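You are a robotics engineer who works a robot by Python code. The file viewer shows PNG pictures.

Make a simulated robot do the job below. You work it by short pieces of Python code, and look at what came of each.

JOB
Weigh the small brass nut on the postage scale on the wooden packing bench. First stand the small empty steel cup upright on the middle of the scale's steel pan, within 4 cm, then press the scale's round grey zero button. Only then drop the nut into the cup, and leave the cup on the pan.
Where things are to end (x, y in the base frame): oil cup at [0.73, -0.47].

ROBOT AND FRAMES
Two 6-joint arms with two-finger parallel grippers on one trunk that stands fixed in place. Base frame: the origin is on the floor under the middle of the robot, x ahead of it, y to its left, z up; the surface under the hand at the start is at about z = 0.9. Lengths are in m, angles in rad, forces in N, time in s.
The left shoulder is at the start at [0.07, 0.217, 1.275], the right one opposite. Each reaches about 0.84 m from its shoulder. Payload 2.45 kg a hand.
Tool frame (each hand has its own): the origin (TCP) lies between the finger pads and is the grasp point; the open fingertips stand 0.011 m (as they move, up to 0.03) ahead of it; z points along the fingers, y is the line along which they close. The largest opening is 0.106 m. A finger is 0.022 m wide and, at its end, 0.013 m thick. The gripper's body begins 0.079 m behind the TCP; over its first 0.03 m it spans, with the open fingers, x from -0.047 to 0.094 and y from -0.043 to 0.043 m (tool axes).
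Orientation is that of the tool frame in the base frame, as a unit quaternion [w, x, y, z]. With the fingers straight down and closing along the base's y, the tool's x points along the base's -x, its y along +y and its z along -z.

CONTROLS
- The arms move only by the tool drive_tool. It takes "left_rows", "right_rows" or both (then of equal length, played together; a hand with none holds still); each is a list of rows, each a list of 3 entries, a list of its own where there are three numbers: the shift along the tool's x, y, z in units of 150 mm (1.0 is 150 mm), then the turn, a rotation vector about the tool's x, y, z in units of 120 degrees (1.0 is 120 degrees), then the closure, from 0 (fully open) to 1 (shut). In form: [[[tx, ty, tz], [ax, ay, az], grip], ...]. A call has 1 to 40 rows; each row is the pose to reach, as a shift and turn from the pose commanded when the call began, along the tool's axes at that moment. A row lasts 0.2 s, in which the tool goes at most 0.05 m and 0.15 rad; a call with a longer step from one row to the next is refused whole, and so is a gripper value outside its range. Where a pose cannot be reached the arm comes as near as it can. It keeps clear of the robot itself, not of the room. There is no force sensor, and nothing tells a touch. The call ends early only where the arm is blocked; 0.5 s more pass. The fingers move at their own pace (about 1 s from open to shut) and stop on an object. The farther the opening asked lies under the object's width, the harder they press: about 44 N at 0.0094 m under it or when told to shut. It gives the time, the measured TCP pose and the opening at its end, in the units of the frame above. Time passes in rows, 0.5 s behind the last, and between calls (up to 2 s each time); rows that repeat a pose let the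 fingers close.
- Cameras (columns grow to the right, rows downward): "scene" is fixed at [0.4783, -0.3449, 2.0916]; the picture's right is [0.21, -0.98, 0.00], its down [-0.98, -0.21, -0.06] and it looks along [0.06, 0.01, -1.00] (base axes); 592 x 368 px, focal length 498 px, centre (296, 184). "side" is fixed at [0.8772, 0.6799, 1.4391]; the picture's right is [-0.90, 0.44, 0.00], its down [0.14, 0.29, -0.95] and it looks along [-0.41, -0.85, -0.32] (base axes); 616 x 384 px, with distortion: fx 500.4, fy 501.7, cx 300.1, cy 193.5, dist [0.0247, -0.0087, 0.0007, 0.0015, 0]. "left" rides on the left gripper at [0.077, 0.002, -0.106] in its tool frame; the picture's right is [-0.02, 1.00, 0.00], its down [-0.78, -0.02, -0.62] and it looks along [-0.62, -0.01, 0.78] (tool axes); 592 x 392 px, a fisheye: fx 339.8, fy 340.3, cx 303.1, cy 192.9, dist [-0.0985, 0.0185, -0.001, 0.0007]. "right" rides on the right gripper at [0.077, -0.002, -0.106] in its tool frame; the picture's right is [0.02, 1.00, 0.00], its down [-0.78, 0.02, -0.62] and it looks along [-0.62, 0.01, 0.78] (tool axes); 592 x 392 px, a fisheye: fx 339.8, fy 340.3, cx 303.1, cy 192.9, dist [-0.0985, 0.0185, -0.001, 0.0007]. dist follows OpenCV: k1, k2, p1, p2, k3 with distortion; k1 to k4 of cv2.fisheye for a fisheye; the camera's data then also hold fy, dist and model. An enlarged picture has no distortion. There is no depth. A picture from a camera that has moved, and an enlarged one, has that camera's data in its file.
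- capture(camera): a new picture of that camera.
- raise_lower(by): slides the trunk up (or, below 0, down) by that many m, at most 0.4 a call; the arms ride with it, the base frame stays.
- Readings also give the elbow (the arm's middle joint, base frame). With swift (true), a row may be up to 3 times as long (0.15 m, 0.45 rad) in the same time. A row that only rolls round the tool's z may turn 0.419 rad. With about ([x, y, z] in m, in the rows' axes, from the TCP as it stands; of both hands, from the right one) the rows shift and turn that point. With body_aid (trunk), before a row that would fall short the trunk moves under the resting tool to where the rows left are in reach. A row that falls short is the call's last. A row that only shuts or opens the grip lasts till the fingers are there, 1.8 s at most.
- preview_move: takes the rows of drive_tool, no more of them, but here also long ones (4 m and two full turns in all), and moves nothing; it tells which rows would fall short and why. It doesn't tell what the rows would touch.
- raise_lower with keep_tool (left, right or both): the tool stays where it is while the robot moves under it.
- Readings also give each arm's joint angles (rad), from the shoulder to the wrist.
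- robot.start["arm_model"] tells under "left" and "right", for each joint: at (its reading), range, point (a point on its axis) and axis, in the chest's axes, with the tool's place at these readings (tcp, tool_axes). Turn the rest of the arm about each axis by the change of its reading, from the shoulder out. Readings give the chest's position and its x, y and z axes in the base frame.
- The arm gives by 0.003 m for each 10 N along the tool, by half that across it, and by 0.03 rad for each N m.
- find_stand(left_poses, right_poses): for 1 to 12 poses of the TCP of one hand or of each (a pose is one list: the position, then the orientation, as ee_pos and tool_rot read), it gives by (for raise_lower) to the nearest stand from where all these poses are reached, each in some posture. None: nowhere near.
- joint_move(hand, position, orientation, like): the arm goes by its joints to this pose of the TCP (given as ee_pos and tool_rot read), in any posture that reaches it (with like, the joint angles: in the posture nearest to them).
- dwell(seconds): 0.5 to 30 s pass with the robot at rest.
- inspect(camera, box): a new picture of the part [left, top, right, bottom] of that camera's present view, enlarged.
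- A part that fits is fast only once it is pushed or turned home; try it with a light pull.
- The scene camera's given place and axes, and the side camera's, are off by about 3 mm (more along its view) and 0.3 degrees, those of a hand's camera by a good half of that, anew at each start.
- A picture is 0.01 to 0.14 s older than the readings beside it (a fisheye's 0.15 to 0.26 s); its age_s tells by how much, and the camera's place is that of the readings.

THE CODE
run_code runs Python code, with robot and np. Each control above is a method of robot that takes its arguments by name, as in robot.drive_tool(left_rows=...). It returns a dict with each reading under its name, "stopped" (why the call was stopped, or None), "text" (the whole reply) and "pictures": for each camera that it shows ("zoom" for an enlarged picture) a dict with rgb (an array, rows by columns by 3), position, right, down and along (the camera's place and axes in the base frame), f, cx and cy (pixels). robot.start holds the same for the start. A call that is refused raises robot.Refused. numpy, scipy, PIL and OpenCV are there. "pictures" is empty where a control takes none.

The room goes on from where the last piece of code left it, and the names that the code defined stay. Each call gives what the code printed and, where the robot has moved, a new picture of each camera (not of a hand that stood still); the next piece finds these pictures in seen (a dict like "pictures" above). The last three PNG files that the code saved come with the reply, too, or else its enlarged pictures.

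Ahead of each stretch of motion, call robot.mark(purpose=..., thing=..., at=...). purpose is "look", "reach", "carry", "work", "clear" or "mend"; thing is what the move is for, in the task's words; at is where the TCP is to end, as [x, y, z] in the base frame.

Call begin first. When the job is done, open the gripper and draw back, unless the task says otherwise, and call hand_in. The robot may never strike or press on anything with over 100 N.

Request:
begin()

```text
The code runs in /workdir/runs/start0.
t: 0.0
left_ee_pos: [0.402, 0.3371, 1.1775]
left_tool_rot: [-0.001, 0.0, 1.0, 0.0]
left_grip_width: 0.1057
left_joint angles: [-0.01, 2.367, 0.0, 2.059, 2.3, -1.216, 0.358]
left_elbow: [0.1008, 0.4267, 1.4876]
right_ee_pos: [0.3842, -0.4668, 1.2226]
right_tool_rot: [-0.001, -0.001, 1.0, 0.0]
right_grip_width: 0.106
right_joint angles: [0.354, 1.761, 0.0, 1.796, 1.836, -1.873, 0.23]
right_elbow: [0.0761, -0.5107, 1.3365]
trunk travel left (down, up): [-0.747, 0.193]
chest position: [0.0027, -0.001, 1.274]
chest axes: [[1.0, 0.0004, -0.002], [-0.0004, 1.0, 0.0005], [0.002, -0.0005, 1.0]]
at 0 s; pictures: scene, right, left, side
```

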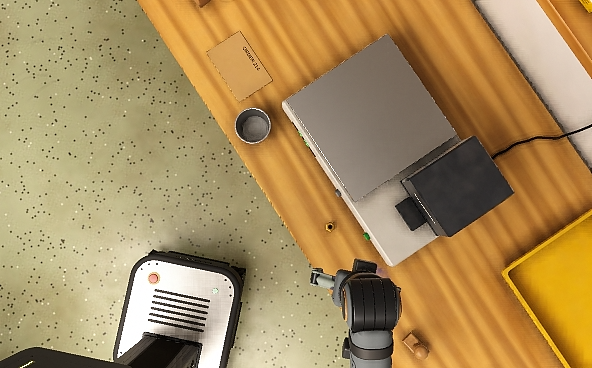

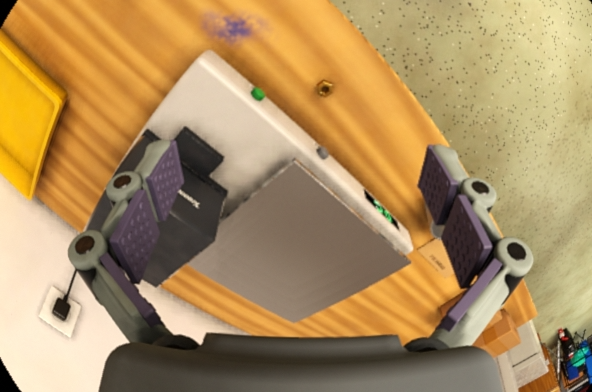

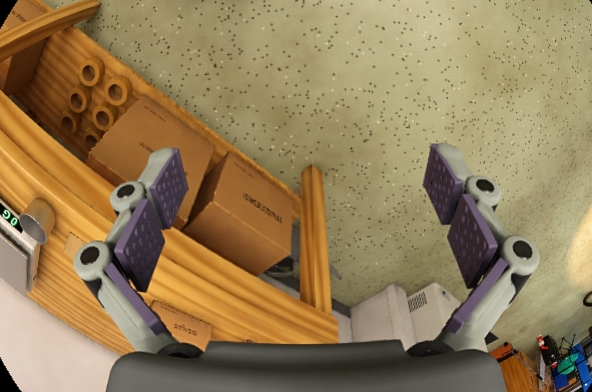

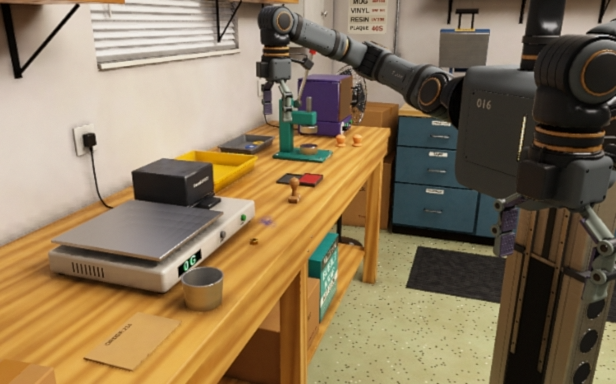

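```python
import numpy as np, cv2
from PIL import Image
print(robot.start.keys())
for k,v in robot.start['pictures'].items():
    print(k,{a:(b if a!='rgb' else b.shape) for a,b in v.items()})
print(robot.start['arm_model'])
z1=robot.inspect(camera='scene',box=[220,90,320,160])
z2=robot.inspect(camera='scene',box=[300,170,400,250])
z3=robot.inspect(camera='side',box=[150,190,290,320])
print(z1['text'])
for z in (z1,z2,z3):
    print({a:(b if a!='rgb' else b.shape) for a,b in z['pictures']['zoom'].items()})
```

```text
dict_keys(['stopped', 'text', 't', 'left_ee_pos', 'left_tool_rot', 'left_grip_width', 'left_joint angles', 'left_elbow', 'right_ee_pos', 'right_tool_rot', 'right_grip_width', 'right_joint angles', 'right_elbow', 'trunk travel left (down, up)', 'chest position', 'chest axes', 'pictures', 'arm_model'])
scene {'position': array([ 0.4783, -0.3449,  2.0916]), 'right': array([ 0.2072, -0.9783,  0.    ]), 'down': array([-0.9766, -0.2068, -0.0592]), 'along': array([ 0.0579,  0.0123, -0.9982]), 'f': 497.5, 'cx': 296.0, 'cy': 184.0, 'age_s': 0.103, 'rgb': (368, 592, 3)}
right {'position': array([ 0.3072, -0.4703,  1.3293]), 'right': array([-0.0242,  0.9997, -0.0014]), 'down': array([0.7821, 0.0198, 0.6228]), 'along': array([ 0.6227,  0.014 , -0.7824]), 'f': 339.8, 'cx': 303.1, 'cy': 192.9, 'fy': 340.3, 'dist': array([-0.0985,  0.0185, -0.001 ,  0.0007]), 'model': 'fisheye', 'age_s': 0.237, 'rgb': (392, 592, 3)}
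left {'position': array([0.3239, 0.3381, 1.2821]), 'right': array([0.0204, 0.9998, 0.0014]), 'down': array([ 0.7843, -0.0168,  0.6201]), 'along': array([ 0.6201, -0.0115, -0.7845]), 'f': 339.8, 'cx': 303.1, 'cy': 192.9, 'fy': 340.3, 'dist': array([-0.0985,  0.0185, -0.001 ,  0.0007]), 'model': 'fisheye', 'age_s': 0.219, 'rgb': (392, 592, 3)}
side {'position': array([0.8772, 0.6799, 1.4391]), 'right': array([-0.899,  0.438,  0.   ]), 'down': array([ 0.1415,  0.2904, -0.9464]), 'along': array([-0.4145, -0.8508, -0.3231]), 'f': 500.4, 'cx': 300.1, 'cy': 193.5, 'fy': 501.7, 'dist': array([ 0.0247, -0.0087,  0.0007,  0.0015,  0.    ]), 'model': 'radial', 'age_s': 0.076, 'rgb': (384, 616, 3)}
{'left': {'at': [-0.01117, 2.36649, 0.0, 2.05966, 2.29982, -1.21719, 0.35797], 'range': [[-1.15192, 2.96706], [-0.40143, 2.56563], [0.0, 0.0], [0.03491, 2.51327], [-2.86234, 2.86234], [-2.00713, 0.95993], [-3.00197, 3.00197]], 'point': [[0.0675, 0.1483, 0.0005], [0.0675, 0.2173, 0.0005], [0.0681, 0.2798, 0.0642], [0.099, 0.4257, 0.2127], [0.2038, 0.41, 0.1958], [0.3967, 0.3379, 0.1205], [0.3969, 0.3379, 0.0655]], 'axis': [[0.0, -1.0, 0.0005], [1.0, 0.0, -0.0092], [0.0, 0.0, 0.0], [-0.0064, 0.7141, -0.7], [-0.8797, 0.3288, 0.3435], [-0.3503, -0.9366, -0.0007], [-0.0031, 0.0004, 1.0]], 'slides': [False, False, False, False, False, False, False], 'tcp': [0.3974, 0.3378, -0.0965], 'tool_axes': [[-1.0, 0.0, -0.0031], [0.0, 1.0, -0.0004], [0.0031, -0.0004, -1.0]]}, 'right': {'at': [0.35448, 1.76191, 0.0, 1.79664, 1.83678, -1.87274, 0.23126], 'range': [[-1.15192, 2.96706], [-0.40143, 2.56563], [0.0, 0.0], [0.03491, 2.51327], [-2.86234, 2.86234], [-2.00713, 0.95993], [-3.00197, 3.00197]], 'point': [[0.0675, -0.147, 0.0006], [0.0675, -0.2161, 0.0007], [0.0616, -0.3037, 0.0166], [0.0755, -0.5082, 0.0641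], [0.1755, -0.5138, 0.1025], [0.379, -0.4656, 0.1683], [0.3792, -0.4656, 0.1133]], 'axis': [[0.0, -1.0, 0.0005], [-0.9372, -0.0002, -0.3489], [0.0, 0.0, 0.0], [-0.3426, 0.1904, 0.92], [0.9282, 0.22, 0.3001], [0.2302, -0.9731, 0.0013], [0.003, -0.0006, -1.0]], 'slides': [False, False, False, False, False, False, False], 'tcp': [0.3797, -0.4657, -0.0487], 'tool_axes': [[-1.0, -0.0011, -0.003], [-0.0011, 1.0, -0.0006], [0.003, -0.0006, -1.0]]}}
5.26 times; it has an f, cx and cy of its own
{'position': array([ 0.4783, -0.3449,  2.0916]), 'right': array([ 0.2072, -0.9783,  0.    ]), 'down': array([-0.9766, -0.2068, -0.0592]), 'along': array([ 0.0579,  0.0123, -0.9982]), 'f': 2615.2, 'cx': 432.7, 'cy': 494.2, 'age_s': 0.103, 'rgb': (368, 592, 3)}
{'position': array([ 0.4783, -0.3449,  2.0916]), 'right': array([ 0.2072, -0.9783,  0.    ]), 'down': array([-0.9766, -0.2068, -0.0592]), 'along': array([ 0.0579,  0.0123, -0.9982]), 'f': 2288.3, 'cx': 47.6, 'cy': 64.4, 'age_s': 0.103, 'rgb': (368, 592, 3)}
{'position': array([0.8772, 0.6799, 1.4391]), 'right': array([-0.899,  0.438,  0.   ]), 'down': array([ 0.1415,  0.2904, -0.9464]), 'along': array([-0.4145, -0.8508, -0.3231]), 'f': 1488.1, 'cx': 545.9, 'cy': 10.4, 'age_s': 0.076, 'rgb': (385, 616, 3)}
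at 0 s; pictures: 002_zoom.png, 003_zoom.png, 004_zoom.png
```

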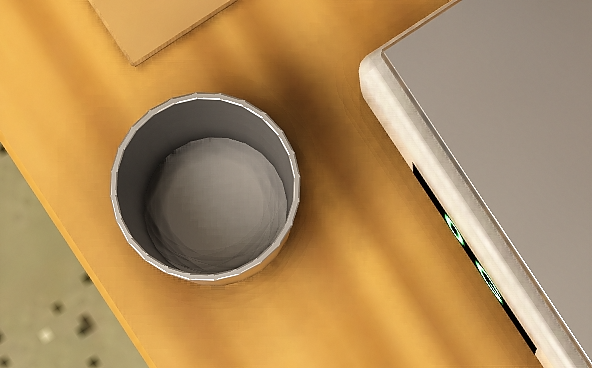

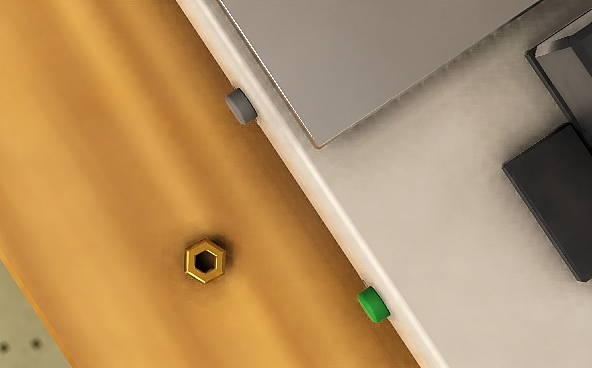

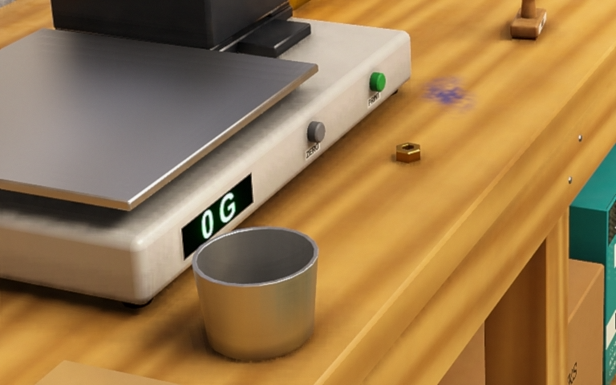

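```python
Z1,Z2,Z3=[z['pictures']['zoom'] for z in (z1,z2,z3)]
S0=robot.start['pictures']
def ray(p,u,v):
    fx=p['f'];fy=p.get('fy',fx)
    if 'dist' in p and p.get('model')=='fisheye':
        K=np.array([[fx,0,p['cx']],[0,fy,p['cy']],[0,0,1.]])
        x,y=(u-p['cx'])/fx,(v-p['cy'])/fy
        rd=np.hypot(x,y); k=p['dist']; th=rd
        for _ in range(30):
            t2=th*th
            f=th*(1+k[0]*t2+k[1]*t2**2+k[2]*t2**3+k[3]*t2**4)-rd
            df=1+3*k[0]*t2+5*k[1]*t2**2+7*k[2]*t2**3+9*k[3]*t2**4
            th-=f/df
        s=np.sin(th)/max(rd,1e-9)
        d=p['right']*x*s+p['down']*y*s+p['along']*np.cos(th)
    else:
        if 'dist' in p:
            K=np.array([[fx,0,p['cx']],[0,fy,p['cy']],[0,0,1.]])
            x,y=cv2.undistortPoints(np.array([[[u,v]]],float),K,np.array(p['dist']))[0,0]
        else:
            x,y=(u-p['cx'])/fx,(v-p['cy'])/fy
        d=p['right']*x+p['down']*y+p['along']
    return np.array(p['position']),d/np.linalg.norm(d)
def onz(p,u,v,z):
    o,d=ray(p,u,v); return o+d*(z-o[2])/d[2]
def tri(*obs):
    A=np.zeros((3,3));b=np.zeros(3);R=[ray(*o) for o in obs]
    for o,d in R:
        M=np.eye(3)-np.outer(d,d);A+=M;b+=M@o
    X=np.linalg.solve(A,b)
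    return X,[float(np.linalg.norm(np.cross(X-o,d))) for o,d in R]
def proj(p,X):
    X=np.array(X)-p['position']; x,y,z=X@p['right'],X@p['down'],X@p['along']
    fx=p['f'];fy=p.get('fy',fx)
    if p.get('model')=='fisheye':
        r=np.hypot(x,y);th=np.arctan2(r,z);k=p['dist'];t2=th*th
        rd=th*(1+k[0]*t2+k[1]*t2**2+k[2]*t2**3+k[3]*t2**4)
        return np.array([p['cx']+fx*rd*x/r,p['cy']+fy*rd*y/r])
    x/=z;y/=z
    if 'dist' in p:
        k1,k2,p1,p2,k3=p['dist'];r2=x*x+y*y;g=1+k1*r2+k2*r2*r2+k3*r2**3
        x,y=x*g+2*p1*x*y+p2*(r2+2*x*x),y*g+p1*(r2+2*y*y)+2*p2*x*y
    return np.array([p['cx']+fx*x,p['cy']+fy*y])
np.set_printoptions(precision=4,suppress=True)
print('nut',tri((Z2,205,260),(Z3,408,148)))
print('cuprim',tri((Z1,205,186),(Z3,255.5,256)))
print('zero',tri((Z2,240,106),(Z3,316,131)))
print('pan corner FR',tri((Z2,318,147),(Z3,318,66)))
print('pan corner FL',tri((Z1,382,51),(Z3,129,204)))
Z4=robot.inspect(camera='side',box=[205,210,275,260])['pictures']['zoom']
Z5=robot.inspect(camera='right',box=[290,70,370,170])['pictures']['zoom']
Z6=robot.inspect(camera='scene',box=[270,20,480,220])['pictures']['zoom']
for z in (Z4,Z5,Z6):
    print({a:(b if a!='rgb' else b.shape) for a,b in z.items()})
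```

```text
nut (array([ 0.4666, -0.431 ,  0.9112]), [0.0017312050949300987, 0.0017312050949300148])
cuprim (array([ 0.6585, -0.2067,  0.9598]), [0.003365984375959233, 0.00336598437595919])
zero (array([ 0.5469, -0.4305,  0.9425]), [0.0024992411790916804, 0.0024992411790914536])
pan corner FR (array([ 0.5319, -0.4679,  0.9852]), [0.001582455174011771, 0.0015824551740117202])
pan corner FL (array([ 0.7273, -0.2713,  0.9845]), [0.0032670192008835935, 0.003267019200883419])
{'position': array([0.8772, 0.6799, 1.4391]), 'right': array([-0.899,  0.438,  0.   ]), 'down': array([ 0.1415,  0.2904, -0.9464]), 'along': array([-0.4145, -0.8508, -0.3231]), 'f': 3867.1, 'cx': 772.4, 'cy': -127.4, 'age_s': 0.076, 'rgb': (385, 616, 3)}
{'position': array([ 0.3072, -0.4703,  1.3293]), 'right': array([-0.0242,  0.9997, -0.0014]), 'down': array([0.7821, 0.0198, 0.6228]), 'along': array([ 0.6227,  0.014 , -0.7824]), 'f': 1832.7, 'cx': 138.6, 'cy': 715.5, 'age_s': 0.237, 'rgb': (592, 592, 3)}
{'position': array([ 0.4783, -0.3449,  2.0916]), 'right': array([ 0.2072, -0.9783,  0.    ]), 'down': array([-0.9766, -0.2068, -0.0592]), 'along': array([ 0.0579,  0.0123, -0.9982]), 'f': 915.3, 'cx': 150.6, 'cy': 301.8, 'age_s': 0.103, 'rgb': (368, 592, 3)}
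at 0 s; pictures: 005_zoom.png, 006_zoom.png, 007_zoom.png
```

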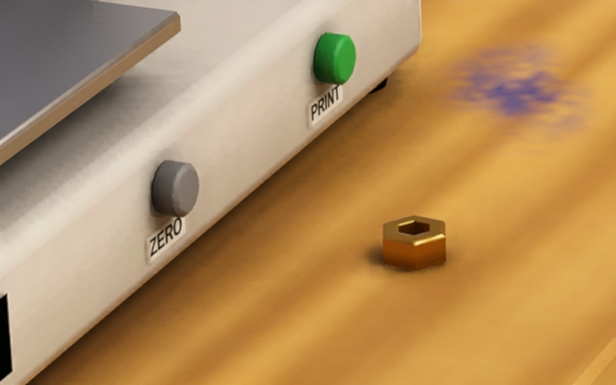

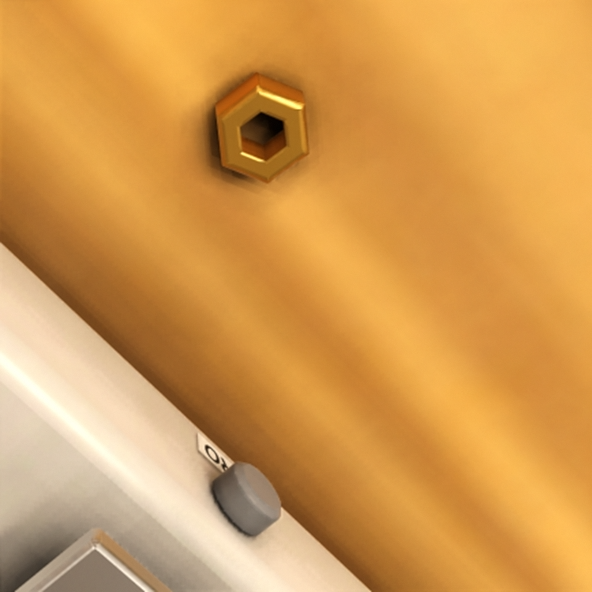

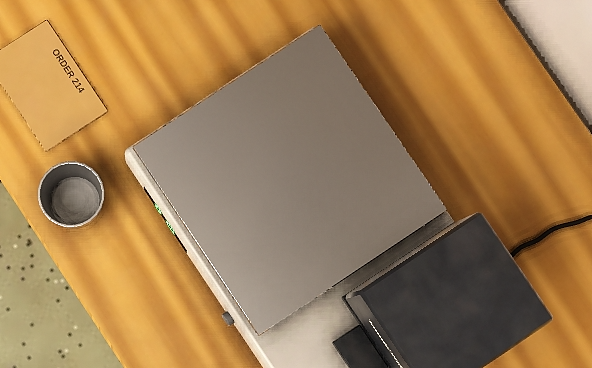

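```python
print('nut',tri((Z2,205,260),(Z4,414,229),(Z5,262,131)), tri((Z4,414,229),(Z5,262,131)))
print('zero',tri((Z2,234,109),(Z4,184,188),(Z5,257,487)), tri((Z4,184,188),(Z5,257,487)))
print('panFR',tri((Z2,318,147),(Z4,178,14),(Z5,97,541)), tri((Z4,178,14),(Z5,97,541)))
c=[onz(Z6,*q,0.985) for q in [(133,147),(321,26),(447,211),(259,334)]]
print(c,np.mean(c,0))
Z7=robot.inspect(camera='left',box=[0,185,80,265])['pictures']['zoom']
Z8=robot.inspect(camera='right',box=[360,180,460,280])['pictures']['zoom']
Z9=robot.inspect(camera='side',box=[165,250,245,320])['pictures']['zoom']
```

```text
nut (array([ 0.4661, -0.4346,  0.9095]), [0.0042464580971537545, 0.00111125037126298, 0.0035692315971947264]) (array([ 0.4662, -0.438 ,  0.9087]), [0.00032478952376285435, 0.0003247895237630016])
zero (array([ 0.5442, -0.4319,  0.9401]), [0.005013753702945886, 0.0019306660091932477, 0.003912660449660315]) (array([ 0.5448, -0.4358,  0.9393]), [0.00015022460573513557, 0.00015022460573516238])
panFR (array([ 0.5318, -0.4713,  0.9847]), [0.004076368715933731, 0.0014447321097485213, 0.0032836434276495683]) (array([ 0.5323, -0.4746,  0.984 ]), [2.9649926641951417e-05, 2.9649926642060905e-05])
[array([ 0.7236, -0.2709,  0.985 ]), array([ 0.9194, -0.4663,  0.985 ]), array([ 0.7257, -0.6616,  0.985 ]), array([ 0.5315, -0.4675,  0.985 ])] [ 0.7251 -0.4666  0.985 ]
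at 0 s; pictures: 008_zoom.png, 009_zoom.png, 010_zoom.png
```

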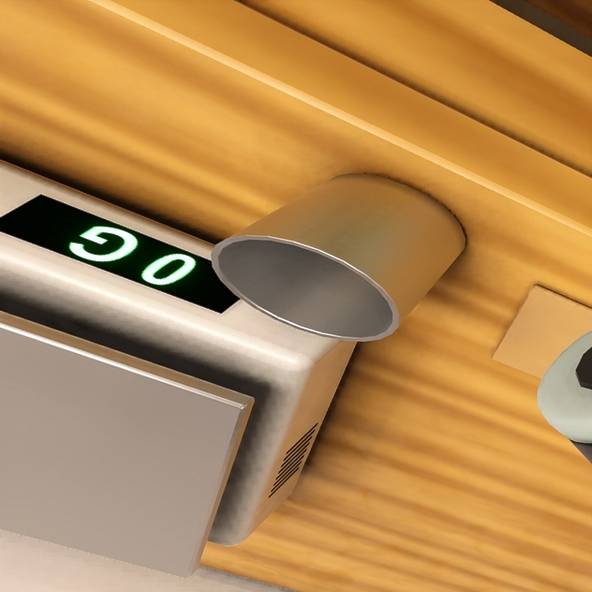

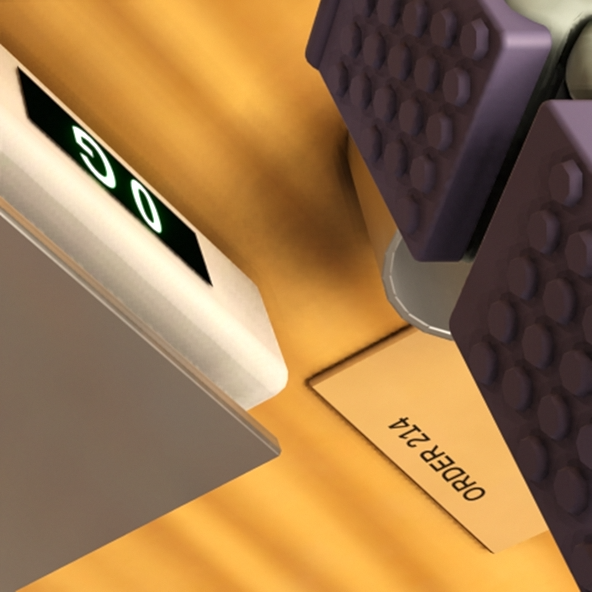

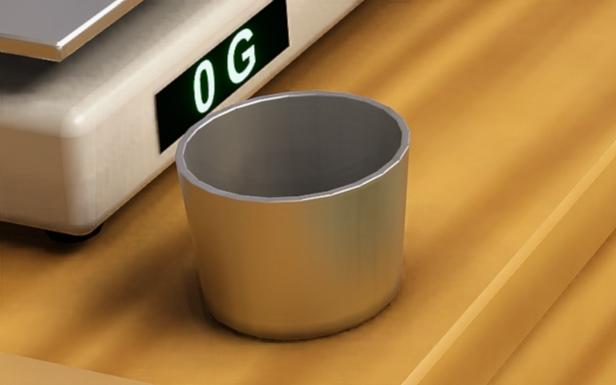

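```python
print('cup',tri((Z7,305,288),(Z9,293,146)))
print('panFL',tri((Z7,246,404),(Z9,56,48),(Z8,277,452)))
print('panFL scene',onz(Z1,382,51,0.984),'cup scene',onz(Z1,205,186,0.959))
for zz in (0.959,):
    print([np.round(onz(Z1,*q,zz),4) for q in [(111,186),(300,186),(205,92),(205,281)]])
print('bottom', onz(Z9,300,339,0.9), onz(Z9,203,295,0.9), onz(Z9,403,278,0.9))
from scipy.spatial.transform import Rotation as Rot, Slerp
from scipy.optimize import least_squares
AM=robot.start['arm_model']['right']
chest=np.array(robot.start['chest position']); CA=np.array(robot.start['chest axes']).T
def fk(q,AM=AM):
    R=np.eye(3);t=np.zeros(3);pts=[]
    for i in range(7):
        a=np.array(AM['axis'][i]);p=np.array(AM['point'][i])
        pts.append(R@p+t)
        if np.linalg.norm(a)<.5: continue
        Ri=Rot.from_rotvec(a/np.linalg.norm(a)*(q[i]-AM['at'][i])).as_matrix()
        t=R@(p-Ri@p)+t;R=R@Ri
    return CA@(R@np.array(AM['tcp'])+t)+chest, CA@R@np.array(AM['tool_axes']).T,[CA@p+chest for p in pts]
lo=np.array([r[0] for r in AM['range']]);hi=np.array([r[1] for r in AM['range']])
idx=[0,1,3,4,5,6]
def ik(P,R,q0):
    def f(x):
        q=np.zeros(7);q[idx]=x;p,r,_=fk(q)
        return np.r_[p-P,0.2*Rot.from_matrix(r@R.T).as_rotvec()]
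    s=least_squares(f,np.clip(np.array(q0)[idx],lo[idx]+1e-4,hi[idx]-1e-4),bounds=(lo[idx],hi[idx]))
    q=np.zeros(7);q[idx]=s.x
    return q,np.linalg.norm(s.fun)
def ori(az,tilt,roll=0):
    # fingers lean by tilt toward azimuth az (deg); camera on the robot's side
    R0=np.diag([-1.,1,-1])
    return Rot.from_euler('z',az,degrees=True).as_matrix()@Rot.from_euler('y',-tilt,degrees=True).as_matrix()@R0@Rot.from_euler('z',roll,degrees=True).as_matrix()
q0=np.array(robot.start['right_joint angles'])
print(fk(q0)[:2]); print(ori(0,30))
for name,P,R in [('cup',[.66,-.213,.935],ori(0,35)),('cup',[.66,-.213,.935],ori(0,40)),('cup',[.66,-.213,.935],ori(20,35)),('cupup',[.66,-.213,1.05],ori(0,35)),('pan',[.73,-.47,1.02],ori(-20,35)),('pan',[.73,-.47,1.02],ori(-20,40)),('pan',[.73,-.47,1.02],ori(0,35)),('pan',[.73,-.47,1.02],ori(0,40)),('pan',[.73,-.47,1.06],ori(-20,35)),
  ('btn',[.53,-.42,.955],ori(-45,45)),('btn',[.53,-.42,.955],ori(-45,55)),('nut',[.466,-.437,.93],ori(-48,0)),('nut',[.466,-.437,.93],ori(12,0)),('drop',[.72,-.465,1.07],ori(-25,35)),('drop',[.72,-.465,1.07],ori(-48,35))]:
    q,e=ik(np.array(P),R,q0);print(name,q,round(e,4),fk(q)[2][3])
```

```text
cup (array([ 0.6608, -0.2108,  0.9569]), [0.001320060190298737, 0.001320060190298683])
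panFL (array([ 0.7311, -0.2779,  0.9806]), [0.002538619842836294, 0.0022870267444615334, 0.0006736662680842172])
panFL scene [ 0.7242 -0.2706  0.984 ] cup scene [ 0.6554 -0.2057  0.959 ]
[array([ 0.6468, -0.1655,  0.959 ]), array([ 0.664 , -0.2463,  0.959 ]), array([ 0.6959, -0.1969,  0.959 ]), array([ 0.6145, -0.2145,  0.959 ])]
bottom [ 0.6717 -0.1768  0.9   ] [ 0.6956 -0.2215  0.9   ] [ 0.6258 -0.2007  0.9   ]
(array([ 0.3826, -0.4667,  1.224 ]), array([[-1.    , -0.0023,  0.0006],
       [-0.0023,  1.    ,  0.0002],
       [-0.0006,  0.0002, -1.    ]]))
[[-0.866  0.     0.5  ]
 [ 0.     1.     0.   ]
 [-0.5    0.    -0.866]]
cup [ 0.4475 -0.0112  0.      1.5086 -0.0117 -1.345   0.0011] 0.0 [ 0.2257 -0.2137  1.019 ]
cup [ 0.3868 -0.0117  0.      1.561  -0.0122 -1.2495  0.0006] 0.0 [ 0.2099 -0.2135  1.0101]
cup [ 0.4738  0.1072  0.      1.4629  0.3106 -1.3617 -0.3438] 0.0 [ 0.2316 -0.2488  1.0247]
cupup [ 0.6147 -0.0126  0.      1.6347 -0.013  -1.6383 -0.0005] 0.0 [ 0.266  -0.2132  1.0484]
pan [ 0.9424  0.4103  0.      0.8706  0.198  -1.2362  0.0807] 0.0 [ 0.3084 -0.3356  1.1379]
pan [ 0.8501  0.4238  0.      0.9884  0.2113 -1.1777  0.1141] 0.0 [ 0.2936 -0.3393  1.1177]
pan [ 0.9843  0.4784  0.      0.7684  0.4731 -1.2228 -0.3594] 0.0 [ 0.3067 -0.3539  1.1528]
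pan [ 0.8846  0.5047  0.      0.8895  0.544  -1.1614 -0.3379] 0.0 [ 0.2905 -0.3608  1.1323]
pan [ 0.9939  0.4174  0.      0.907   0.1916 -1.3223  0.0765] 0.0 [ 0.3144 -0.3376  1.1508]
btn [ 0.0583  0.4701  0.      1.9399 -0.1141 -1.4616  0.8718] 0.0 [ 0.1153 -0.3518  1.0113]
btn [-0.0254  0.3935  0.      1.9624 -0.3397 -1.3006  0.9144] 0.0 [ 0.0929 -0.3311  0.999 ]
nut [ 0.2444  0.7871  0.      1.6216  0.7966 -1.8507  0.8756] 0.0 [ 0.1499 -0.4278  1.0778]
nut [ 0.2443  0.7872  0.      1.6216  0.7967 -1.8506 -0.1716] 0.0 [ 0.1499 -0.4278  1.0778]
drop [ 0.9608  0.4057  0.      1.0043  0.1328 -1.3921  0.1876] 0.0 [ 0.3113 -0.3344  1.142 ]
drop [ 1.0571  0.2982  0.      0.8623 -0.1944 -1.429   0.5918] 0.0 [ 0.3325 -0.3044  1.1604]
at 0 s; pictures: none, as the robot has not moved
```

```python
def q2R(q): return Rot.from_quat([q[1],q[2],q[3],q[0]]).as_matrix()
def R2q(R):
    q=Rot.from_matrix(R).as_quat(); return [float(q[3]),float(q[0]),float(q[1]),float(q[2])]
cmd={'P':np.array(robot.start['right_ee_pos']),'R':q2R(robot.start['right_tool_rot']),'g':0.0}
def torows(poses,P0=None,R0=None):
    P0=cmd['P'] if P0 is None else P0; R0=cmd['R'] if R0 is None else R0
    return [[(R0.T@(P-P0)/0.15).tolist(),(Rot.from_matrix(R0.T@R).as_rotvec()/np.radians(120)).tolist(),float(g)] for P,R,g in poses]
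def line(P1,R1,g1,n,P0=None,R0=None,g0=None,ease=True):
    P0=cmd['P'] if P0 is None else P0; R0=cmd['R'] if R0 is None else R0; g0=cmd['g'] if g0 is None else g0
    sl=Slerp([0,1],Rot.from_matrix([R0,R1]));out=[]
    for i in range(1,n+1):
        s=i/n
        if ease: s=0.5*s+0.5*(3*s*s-2*s**3)
        out.append((P0+(np.array(P1)-P0)*s,sl(s).as_matrix(),g0+(g1-g0)*s))
    return out
CUP=np.array([0.661,-0.212,0.933]);Rc=ori(0,35)
pre=CUP-0.11*Rc[:,2]
print(pre)
r=robot.preview_move(right_rows=torows(line(pre,Rc,0,14)));print(r['text'])
qpre,e=ik(pre,Rc,[0.45,0,0,1.5,0,-1.3,0]);print(qpre,e)
for s in np.linspace(0,1,11):
    p,R,pts=fk(q0+(qpre-q0)*s);print(round(s,1),p,R[:,2],pts[3])
print('printer',[onz(S0['scene'],*q,1.06) for q in [(473,136),(514,191),(448,237),(407,180)]])
print(tri((S0['scene'],407,180),(S0['side'],181,177)))
```

```text
[ 0.5979 -0.212   1.0231]
right hand would fall short: row 9, 10, 11, 12, 13, 14 (row 9: joint 2 at its end (1 is at the shoulder); short by 0.031 m and 0.052 rad; another posture of the arm reaches the last pose; with body_aid the robot looks for a place from which the rows are in reach)
[ 0.3923 -0.0221  0.      1.8973 -0.022  -1.6784 -0.0068] 2.013767463658185e-11
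0.0 [ 0.3826 -0.4667  1.224 ] [ 0.0006  0.0002 -1.    ] [ 0.0787 -0.5093  1.3374]
0.1 [ 0.4111 -0.4685  1.1832] [ 0.0644 -0.0022 -0.9979] [ 0.0969 -0.5146  1.2881]
0.2 [ 0.4404 -0.4617  1.1445] [ 0.1316 -0.0013 -0.9913] [ 0.1155 -0.5105  1.2388]
0.3 [ 0.4693 -0.4467  1.1093] [ 0.2003  0.0022 -0.9797] [ 0.134  -0.4971  1.1911]
0.4 [ 0.4971 -0.4245  1.0787] [ 0.2687  0.0071 -0.9632] [ 0.1516 -0.4748  1.1465]
0.5 [ 0.5229 -0.3963  1.0536] [ 0.3348  0.0121 -0.9422] [ 0.1679 -0.4443  1.1064]
0.6 [ 0.5459 -0.3633  1.0347] [ 0.3968  0.0157 -0.9178] [ 0.1822 -0.4067  1.0721]
0.7 [ 0.5654 -0.3269  1.0223] [ 0.453   0.017  -0.8914] [ 0.1941 -0.363   1.0447]
0.8 [ 0.5808 -0.2887  1.0164] [ 0.5019  0.0149 -0.8648] [ 0.2032 -0.3147  1.025 ]
0.9 [ 0.5918 -0.25    1.0168] [ 0.5424  0.0092 -0.8401] [ 0.209  -0.2633  1.0136]
1.0 [ 0.5979 -0.212   1.0231] [ 0.5736 -0.     -0.8192] [ 0.2113 -0.2104  1.0109]
printer [array([ 0.713 , -0.6732,  1.06  ]), array([ 0.6177, -0.7779,  1.06  ]), array([ 0.4959, -0.6619,  1.06  ]), array([ 0.5941, -0.5561,  1.06  ])]
(array([ 0.6036, -0.5586,  1.0619]), [0.009994595435226218, 0.009994595435226199])
at 0 s; pictures: scene, side
```

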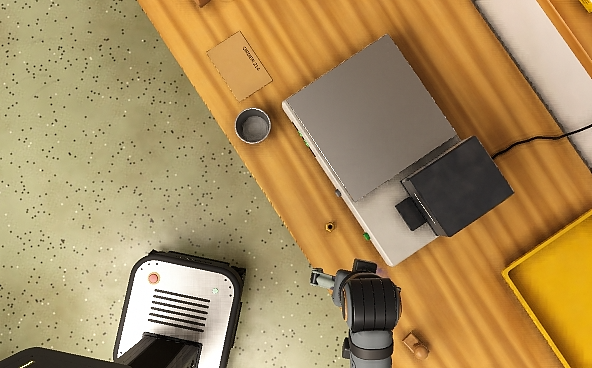

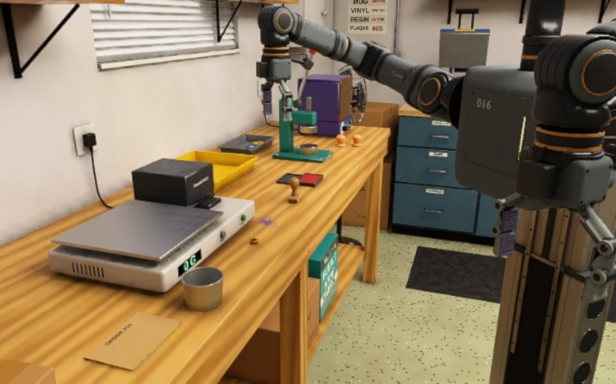

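```python
pre=CUP-0.125*Rc[:,2]
qpre,e=ik(pre,Rc,qpre)
robot.mark(purpose='reach',thing='small empty steel cup',at=CUP.tolist())
r=robot.joint_move(hand='right',position=pre.tolist(),orientation=R2q(Rc),like=qpre.tolist())
print(r['text'])
cmd.update(P=pre.copy(),R=Rc.copy())
```

```text
t: 4.2
left_ee_pos: [0.4023, 0.3383, 1.1758]
left_tool_rot: [-0.001, 0.0, 1.0, 0.0]
left_grip_width: 0.1057
left_joint angles: [-0.01, 2.363, 0.0, 2.061, 2.297, -1.218, 0.36]
left_elbow: [0.1022, 0.425, 1.4852]
right_ee_pos: [0.5896, -0.2116, 1.035]
right_tool_rot: [0.301, 0.001, 0.954, -0.001]
right_grip_width: 0.106
right_joint angles: [0.387, -0.021, 0.0, 1.953, -0.023, -1.726, -0.009]
right_elbow: [0.2105, -0.2106, 1.0081]
trunk travel left (down, up): [-0.747, 0.193]
chest position: [0.0021, 0.0015, 1.2757]
chest axes: [[1.0, 0.0, -0.0026], [0.0, 1.0, -0.0008], [0.0026, 0.0008, 1.0]]
at 4 s; pictures: scene, right, side
```

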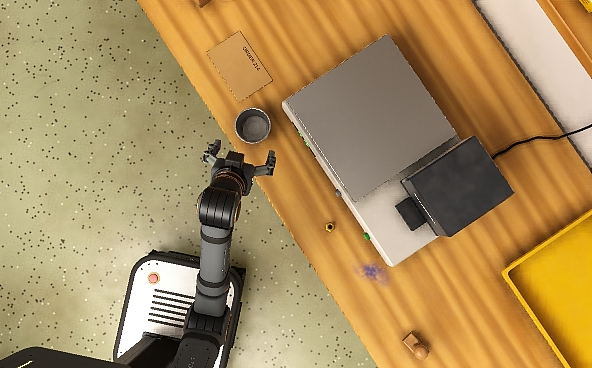

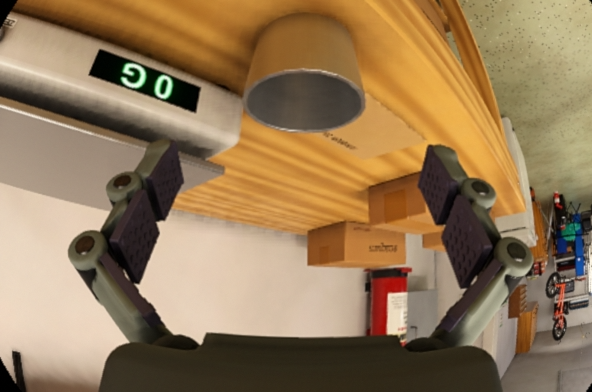

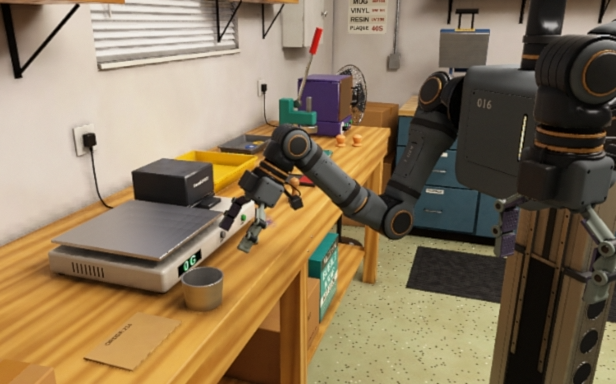

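```python
H1=seen['right']
Za=robot.inspect(camera='right',box=[230,0,380,150])['pictures']['zoom']
Zb=robot.inspect(camera='side',box=[190,120,330,270])['pictures']['zoom']
def circ(C,r,n=72): 
    t=np.linspace(0,2*np.pi,n); return [np.array(C)+r*np.array([np.cos(a),np.sin(a),0]) for a in t]
def overlay(p,pts,name,col=(255,0,0)):
    im=p['rgb'].copy()
    for X in pts:
        u,v=proj(p,X); cv2.circle(im,(int(round(u)),int(round(v))),1,col,-1)
    Image.fromarray(im).save(name)
overlay(Za,circ([.661,-.212,.958],.0412)+circ([.661,-.212,.9],.036),'a.png')
Image.fromarray(Zb['rgb']).save('b.png')
print({a:(b if a!='rgb' else b.shape) for a,b in Za.items()})
```

```text
{'position': array([ 0.4656, -0.2132,  1.0789]), 'right': array([-0.0172,  0.9998, -0.0138]), 'down': array([0.286 , 0.0182, 0.958 ]), 'along': array([ 0.9581,  0.0126, -0.2863]), 'f': 1066.0, 'cx': 288.2, 'cy': 727.0, 'age_s': 0.227, 'rgb': (592, 592, 3)}
at 4 s; pictures: a.png, b.png
```

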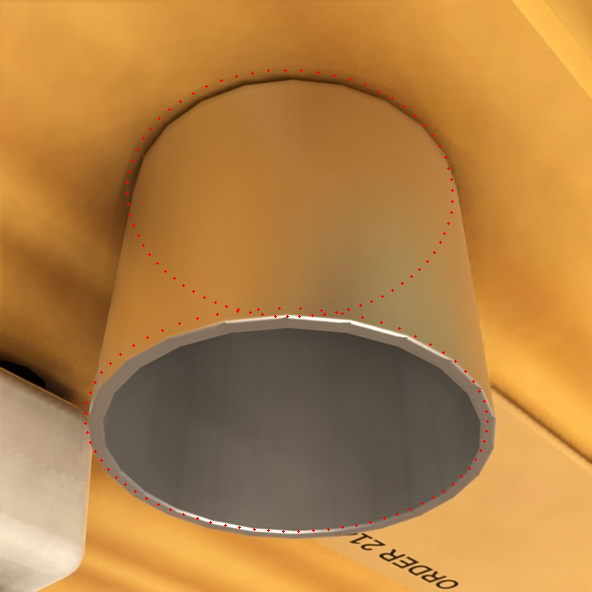

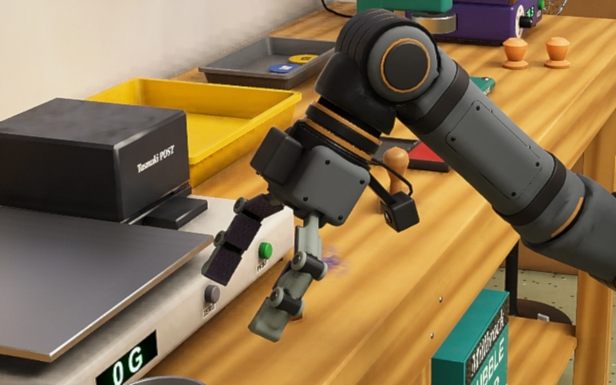

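```python
def go(poses,**k):
    r=robot.drive_tool(right_rows=torows(poses),**k)
    if r['stopped'] is None:
        cmd.update(P=np.array(poses[-1][0]),R=poses[-1][1],g=poses[-1][2])
    else: print('STOPPED',r['stopped']); print(r['text'])
    P=np.array(r['right_ee_pos']);R=q2R(r['right_tool_rot'])
    print('t',r['t'],'P',P,'err',P-cmd['P'],'rot err',Rot.from_matrix(R@cmd['R'].T).as_rotvec(),'w',r['right_grip_width'],'q',r['right_joint angles'])
    return r
CUP=np.array([0.6615,-0.211,0.935])
robot.mark(purpose='reach',thing='small empty steel cup',at=CUP.tolist())
ps=line(CUP,Rc,0,6)+[(CUP,Rc,0.0),(CUP,Rc,0.42)]
r=go(ps)
```

```text
t 6.8 P [ 0.6619 -0.2109  0.935 ] err [0.0004 0.0001 0.    ] rot err [-0.0038  0.0015 -0.0012] w 0.0777 q [0.445, -0.014, 0.0, 1.517, -0.016, -1.349, 0.0]
at 7 s; pictures: scene, right, side
```

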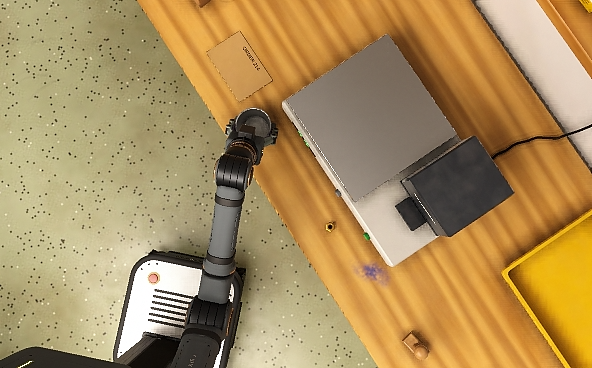

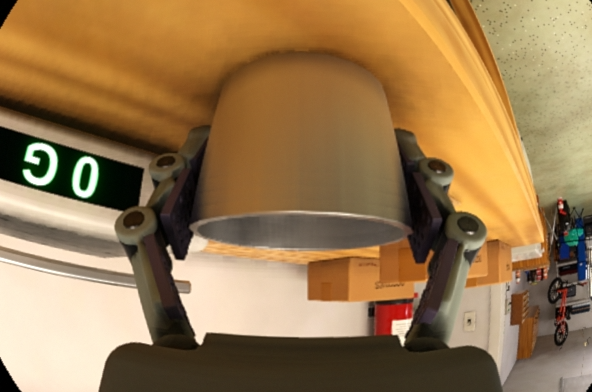

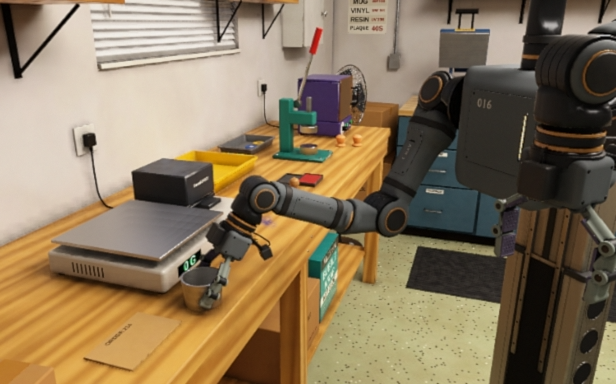

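```python
H2=seen['right']
Zc=robot.inspect(camera='right',box=[160,260,220,320])['pictures']['zoom']
im=H1['rgb'][150:200,195:245]; Image.fromarray(im).resize((600,600),Image.BICUBIC).save('a.png')
Image.fromarray(Zc['rgb']).save('b.png')
Zd=robot.inspect(camera='side',box=[160,230,260,330])['pictures']['zoom']
Image.fromarray(Zd['rgb']).save('c.png')
for X in ([0.731,-0.277,0.981],[0.731,-0.277,0.985]):
    print((proj(H1,X)-[195,150])*12,proj(Zc,X),proj(Z9,X),proj(Z7,X))
```

```text
[351.2507 245.5197] [308.5029 274.9249] [55.3207 54.2292] [240.3147 406.8914]
[346.189  298.7281] [302.6931 325.5305] [54.3374 44.451 ] [233.5809 412.8315]
at 7 s; pictures: a.png, b.png, c.png
```

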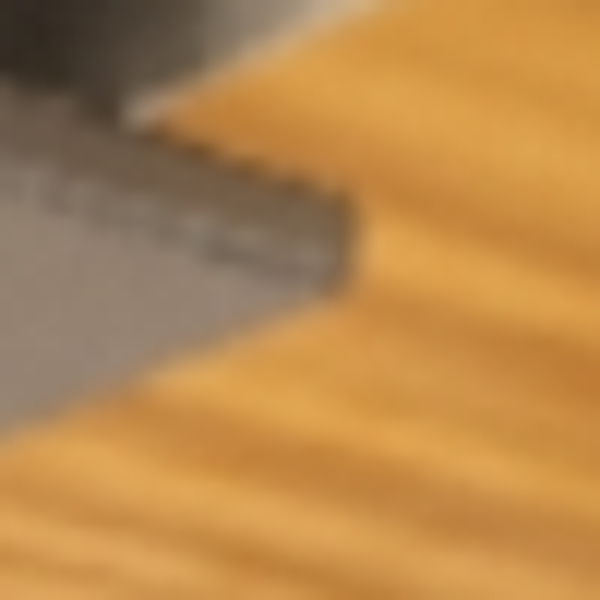

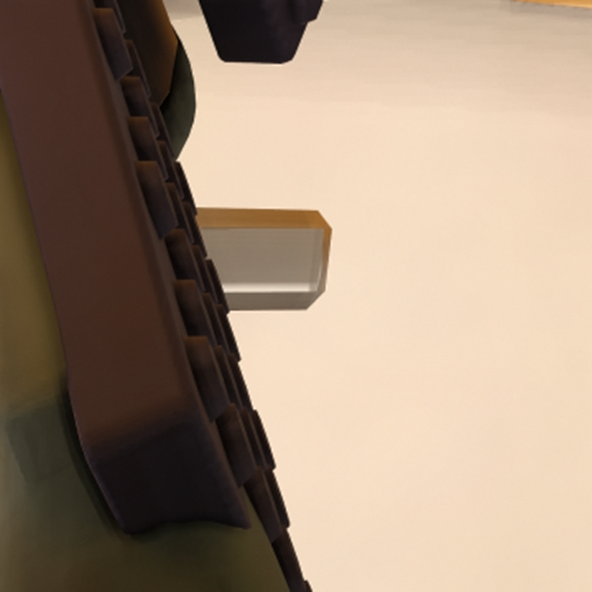

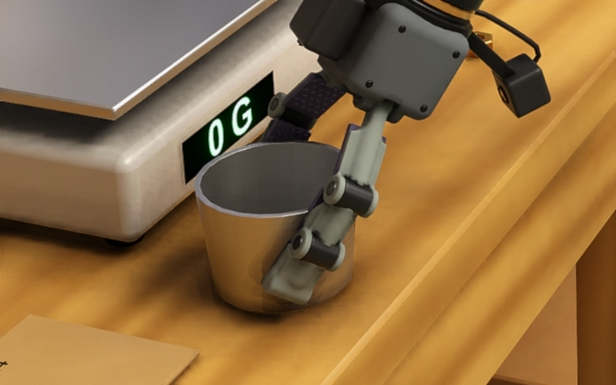

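```python
def path(wps,rad=0.04,step=0.038,astep=0.11,n=None,ends=(True,True)):
    # wps: list of (P,R,g) after the commanded pose; rounded corners, eased ends
    W=[(cmd['P'],cmd['R'],cmd['g'])]+[(np.array(p,float),R,g) for p,R,g in wps]
    R0=W[0][1]
    V=np.array([np.r_[p,Rot.from_matrix(R0.T@R).as_rotvec(),g] for p,R,g in W])
    rads=rad if isinstance(rad,(list,tuple)) else [rad]*(len(V)-2)
    pts=[V[0]]
    for i in range(1,len(V)-1):
        a,b,c=V[i-1],V[i],V[i+1]
        la,lc=np.linalg.norm((a-b)[:3]),np.linalg.norm((c-b)[:3])
        A=b+(a-b)*min(0.5,rads[i-1]/la);C=b+(c-b)*min(0.5,rads[i-1]/lc)
        for t in np.linspace(0,1,21): pts.append((1-t)**2*A+2*t*(1-t)*b+t*t*C)
    pts.append(V[-1]);pts=np.array(pts)
    d=np.diff(pts,axis=0);c=np.maximum(np.linalg.norm(d[:,:3],axis=1)/step,np.linalg.norm(d[:,3:6],axis=1)/astep)+1e-9
    S=np.r_[0,np.cumsum(c)];L=S[-1]
    n=n or int(np.ceil(L+1.2*sum(ends)))
    w=np.ones(n)
    if ends[0]: w[:2]=np.minimum(w[:2],[0.4,0.75][:n])
    if ends[1]: w[-3:]=np.minimum(w[-3:],[0.8,0.5,0.22][-n:])
    s=np.cumsum(w)/w.sum()*L
    out=[]
    for x in s:
        v=np.array([np.interp(x,S,pts[:,k]) for k in range(7)])
        out.append((v[:3],R0@Rot.from_rotvec(v[3:6]).as_matrix(),float(np.clip(v[6],0,1))))
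    return out
PAN=np.array([0.73,-0.47,1.019]);Rp=ori(-20,35)
ps=path([([.6615,-.211,1.065],Rc,.42),([.73,-.47,1.062],Rp,.42),(PAN,Rp,.42)],rad=[0.05,0.035])
for p in ps: print(p[0])
pv=robot.preview_move(right_rows=torows(ps));print(pv['text'])
```

```text
[ 0.6615 -0.211   0.9491]
[ 0.6615 -0.211   0.9756]
[ 0.6615 -0.211   1.0109]
[ 0.6633 -0.2176  1.045 ]
[ 0.6706 -0.2454  1.0634]
[ 0.6796 -0.2795  1.0642]
[ 0.6886 -0.3136  1.0638]
[ 0.6977 -0.3477  1.0634]
[ 0.7067 -0.3818  1.063 ]
[ 0.7157 -0.4159  1.0626]
[ 0.7247 -0.45    1.0611]
[ 0.7299 -0.4697  1.0444]
[ 0.73   -0.47    1.0268]
[ 0.73  -0.47   1.019]
every row is in reach
at 7 s; pictures: scene, side
```

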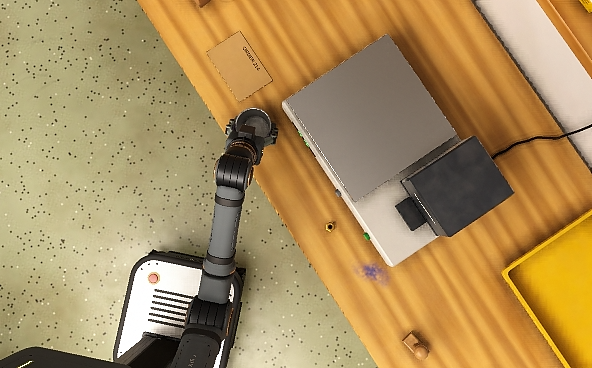

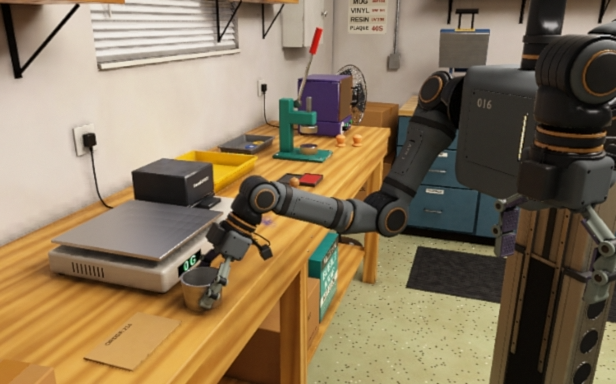

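```python
ps=ps[:-2]+[(PAN+[0,0,0.011],Rp,.42),(PAN+[0,0,0.003],Rp,.42),(PAN,Rp,.42)]
robot.mark(purpose='carry',thing='small empty steel cup',at=PAN.tolist())
r=go(ps)
Ze=robot.inspect(camera='side',box=[90,160,230,290])['pictures']['zoom']
```

```text
t 10.1 P [ 0.7308 -0.4715  1.0212] err [ 0.0008 -0.0015  0.0022] rot err [-0.0053 -0.0009 -0.0024] w 0.0777 q [0.929, 0.417, 0.0, 0.895, 0.204, -1.244, 0.084]
at 10 s; pictures: scene, right, side, 024_zoom.png
```

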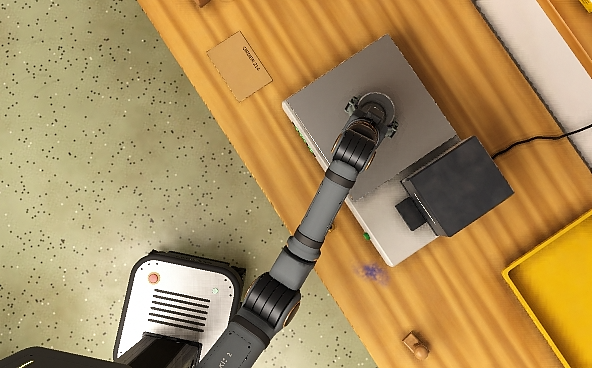

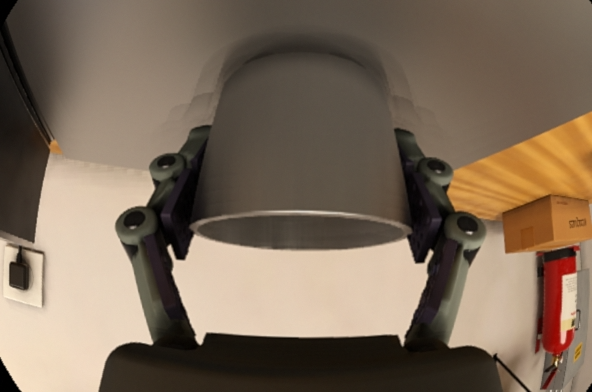

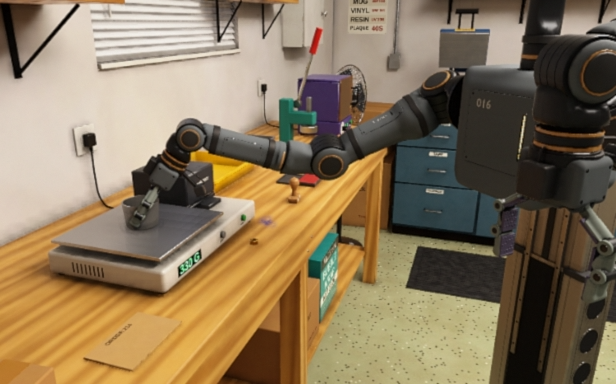

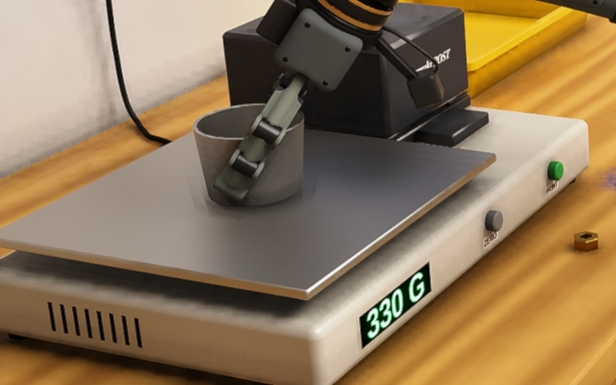

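```python
robot.mark(purpose='clear',thing='small empty steel cup',at=(PAN-0.075*Rp[:,2]).tolist())
r=go([(PAN,Rp,0.0)])
B=np.array([0.5448,-0.436,0.9395]);AZ=-45.3;d=np.array([np.cos(np.radians(AZ)),np.sin(np.radians(AZ)),0]);Rb=ori(AZ,50)
tipoff=np.array([-0.008,0,0.028])
preB=B-0.03*d-Rb@tipoff
back=PAN-0.08*Rp[:,2]
mid=np.r_[(preB-0.012*d)[:2],1.06]
ps=path([(back,Rp,0.0),(mid,ori(-42,47),0.9),(preB,Rb,1.0)],rad=[0.03,0.06])
for p in ps: print(p[0],round(p[2],2),'tip',p[0]+p[1]@[0.011,0,0.03])
```

```text
t 11.1 P [ 0.7301 -0.4715  1.0191] err [ 0.0001 -0.0015  0.0001] rot err [-0.0037  0.0008  0.    ] w 0.1057 q [0.927, 0.415, 0.0, 0.895, 0.202, -1.241, 0.084]
[ 0.7226 -0.4673  1.0302] 0.0 tip [ 0.7303 -0.4701  0.9994]
[ 0.7087 -0.4623  1.0513] 0.0 tip [ 0.7164 -0.4651  1.0204]
[ 0.6868 -0.4543  1.0759] 0.02 tip [ 0.6946 -0.4573  1.0451]
[ 0.6554 -0.4432  1.0805] 0.15 tip [ 0.6638 -0.4471  1.0499]
[ 0.6233 -0.4319  1.0763] 0.3 tip [ 0.6323 -0.4369  1.0461]
[ 0.5912 -0.4206  1.0722] 0.45 tip [ 0.6008 -0.4267  1.0423]
[ 0.5591 -0.4093  1.0681] 0.6 tip [ 0.5691 -0.4166  1.0386]
[ 0.5276 -0.3984  1.0603] 0.76 tip [ 0.5381 -0.4069  1.0313]
[ 0.5048 -0.3914  1.0369] 0.89 tip [ 0.5156 -0.4012  1.0084]
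[ 0.501  -0.3917  1.0032] 0.95 tip [ 0.512  -0.4022  0.9751]
[ 0.5031 -0.3938  0.9759] 0.98 tip [ 0.5142 -0.4048  0.948 ]
[ 0.5044 -0.3952  0.9589] 0.99 tip [ 0.5156 -0.4064  0.9311]
[ 0.505  -0.3958  0.9514] 1.0 tip [ 0.5162 -0.4071  0.9237]
at 11 s; pictures: scene, right, side
```

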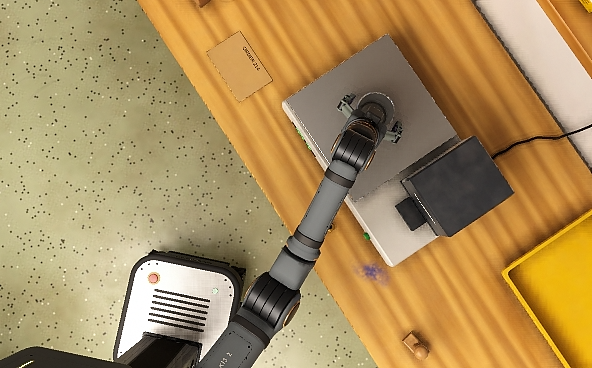

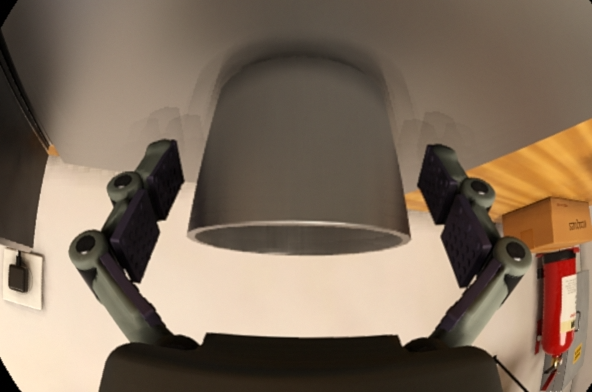

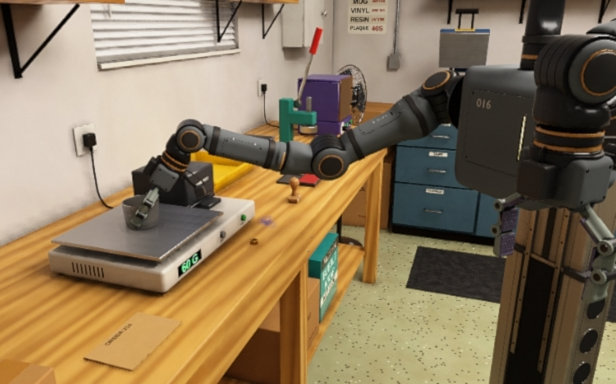

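```python
ps[-1]=(ps[-1][0],ps[-1][1],1.0)
robot.mark(purpose='reach',thing='round grey zero button',at=preB.tolist())
r=go(ps)
Zf=robot.inspect(camera='side',box=[200,195,290,265])['pictures']['zoom']
Zg=robot.inspect(camera='right',box=[240,60,370,190])['pictures']['zoom']
```

```text
t 14.3 P [ 0.5053 -0.395   0.9515] err [0.0003 0.0008 0.0001] rot err [-0.0027  0.0017  0.0011] w 0.0 q [-0.07, 0.363, 0.0, 2.059, -0.305, -1.41, 0.887]
at 14 s; pictures: scene, right, side, 029_zoom.png, 030_zoom.png
```

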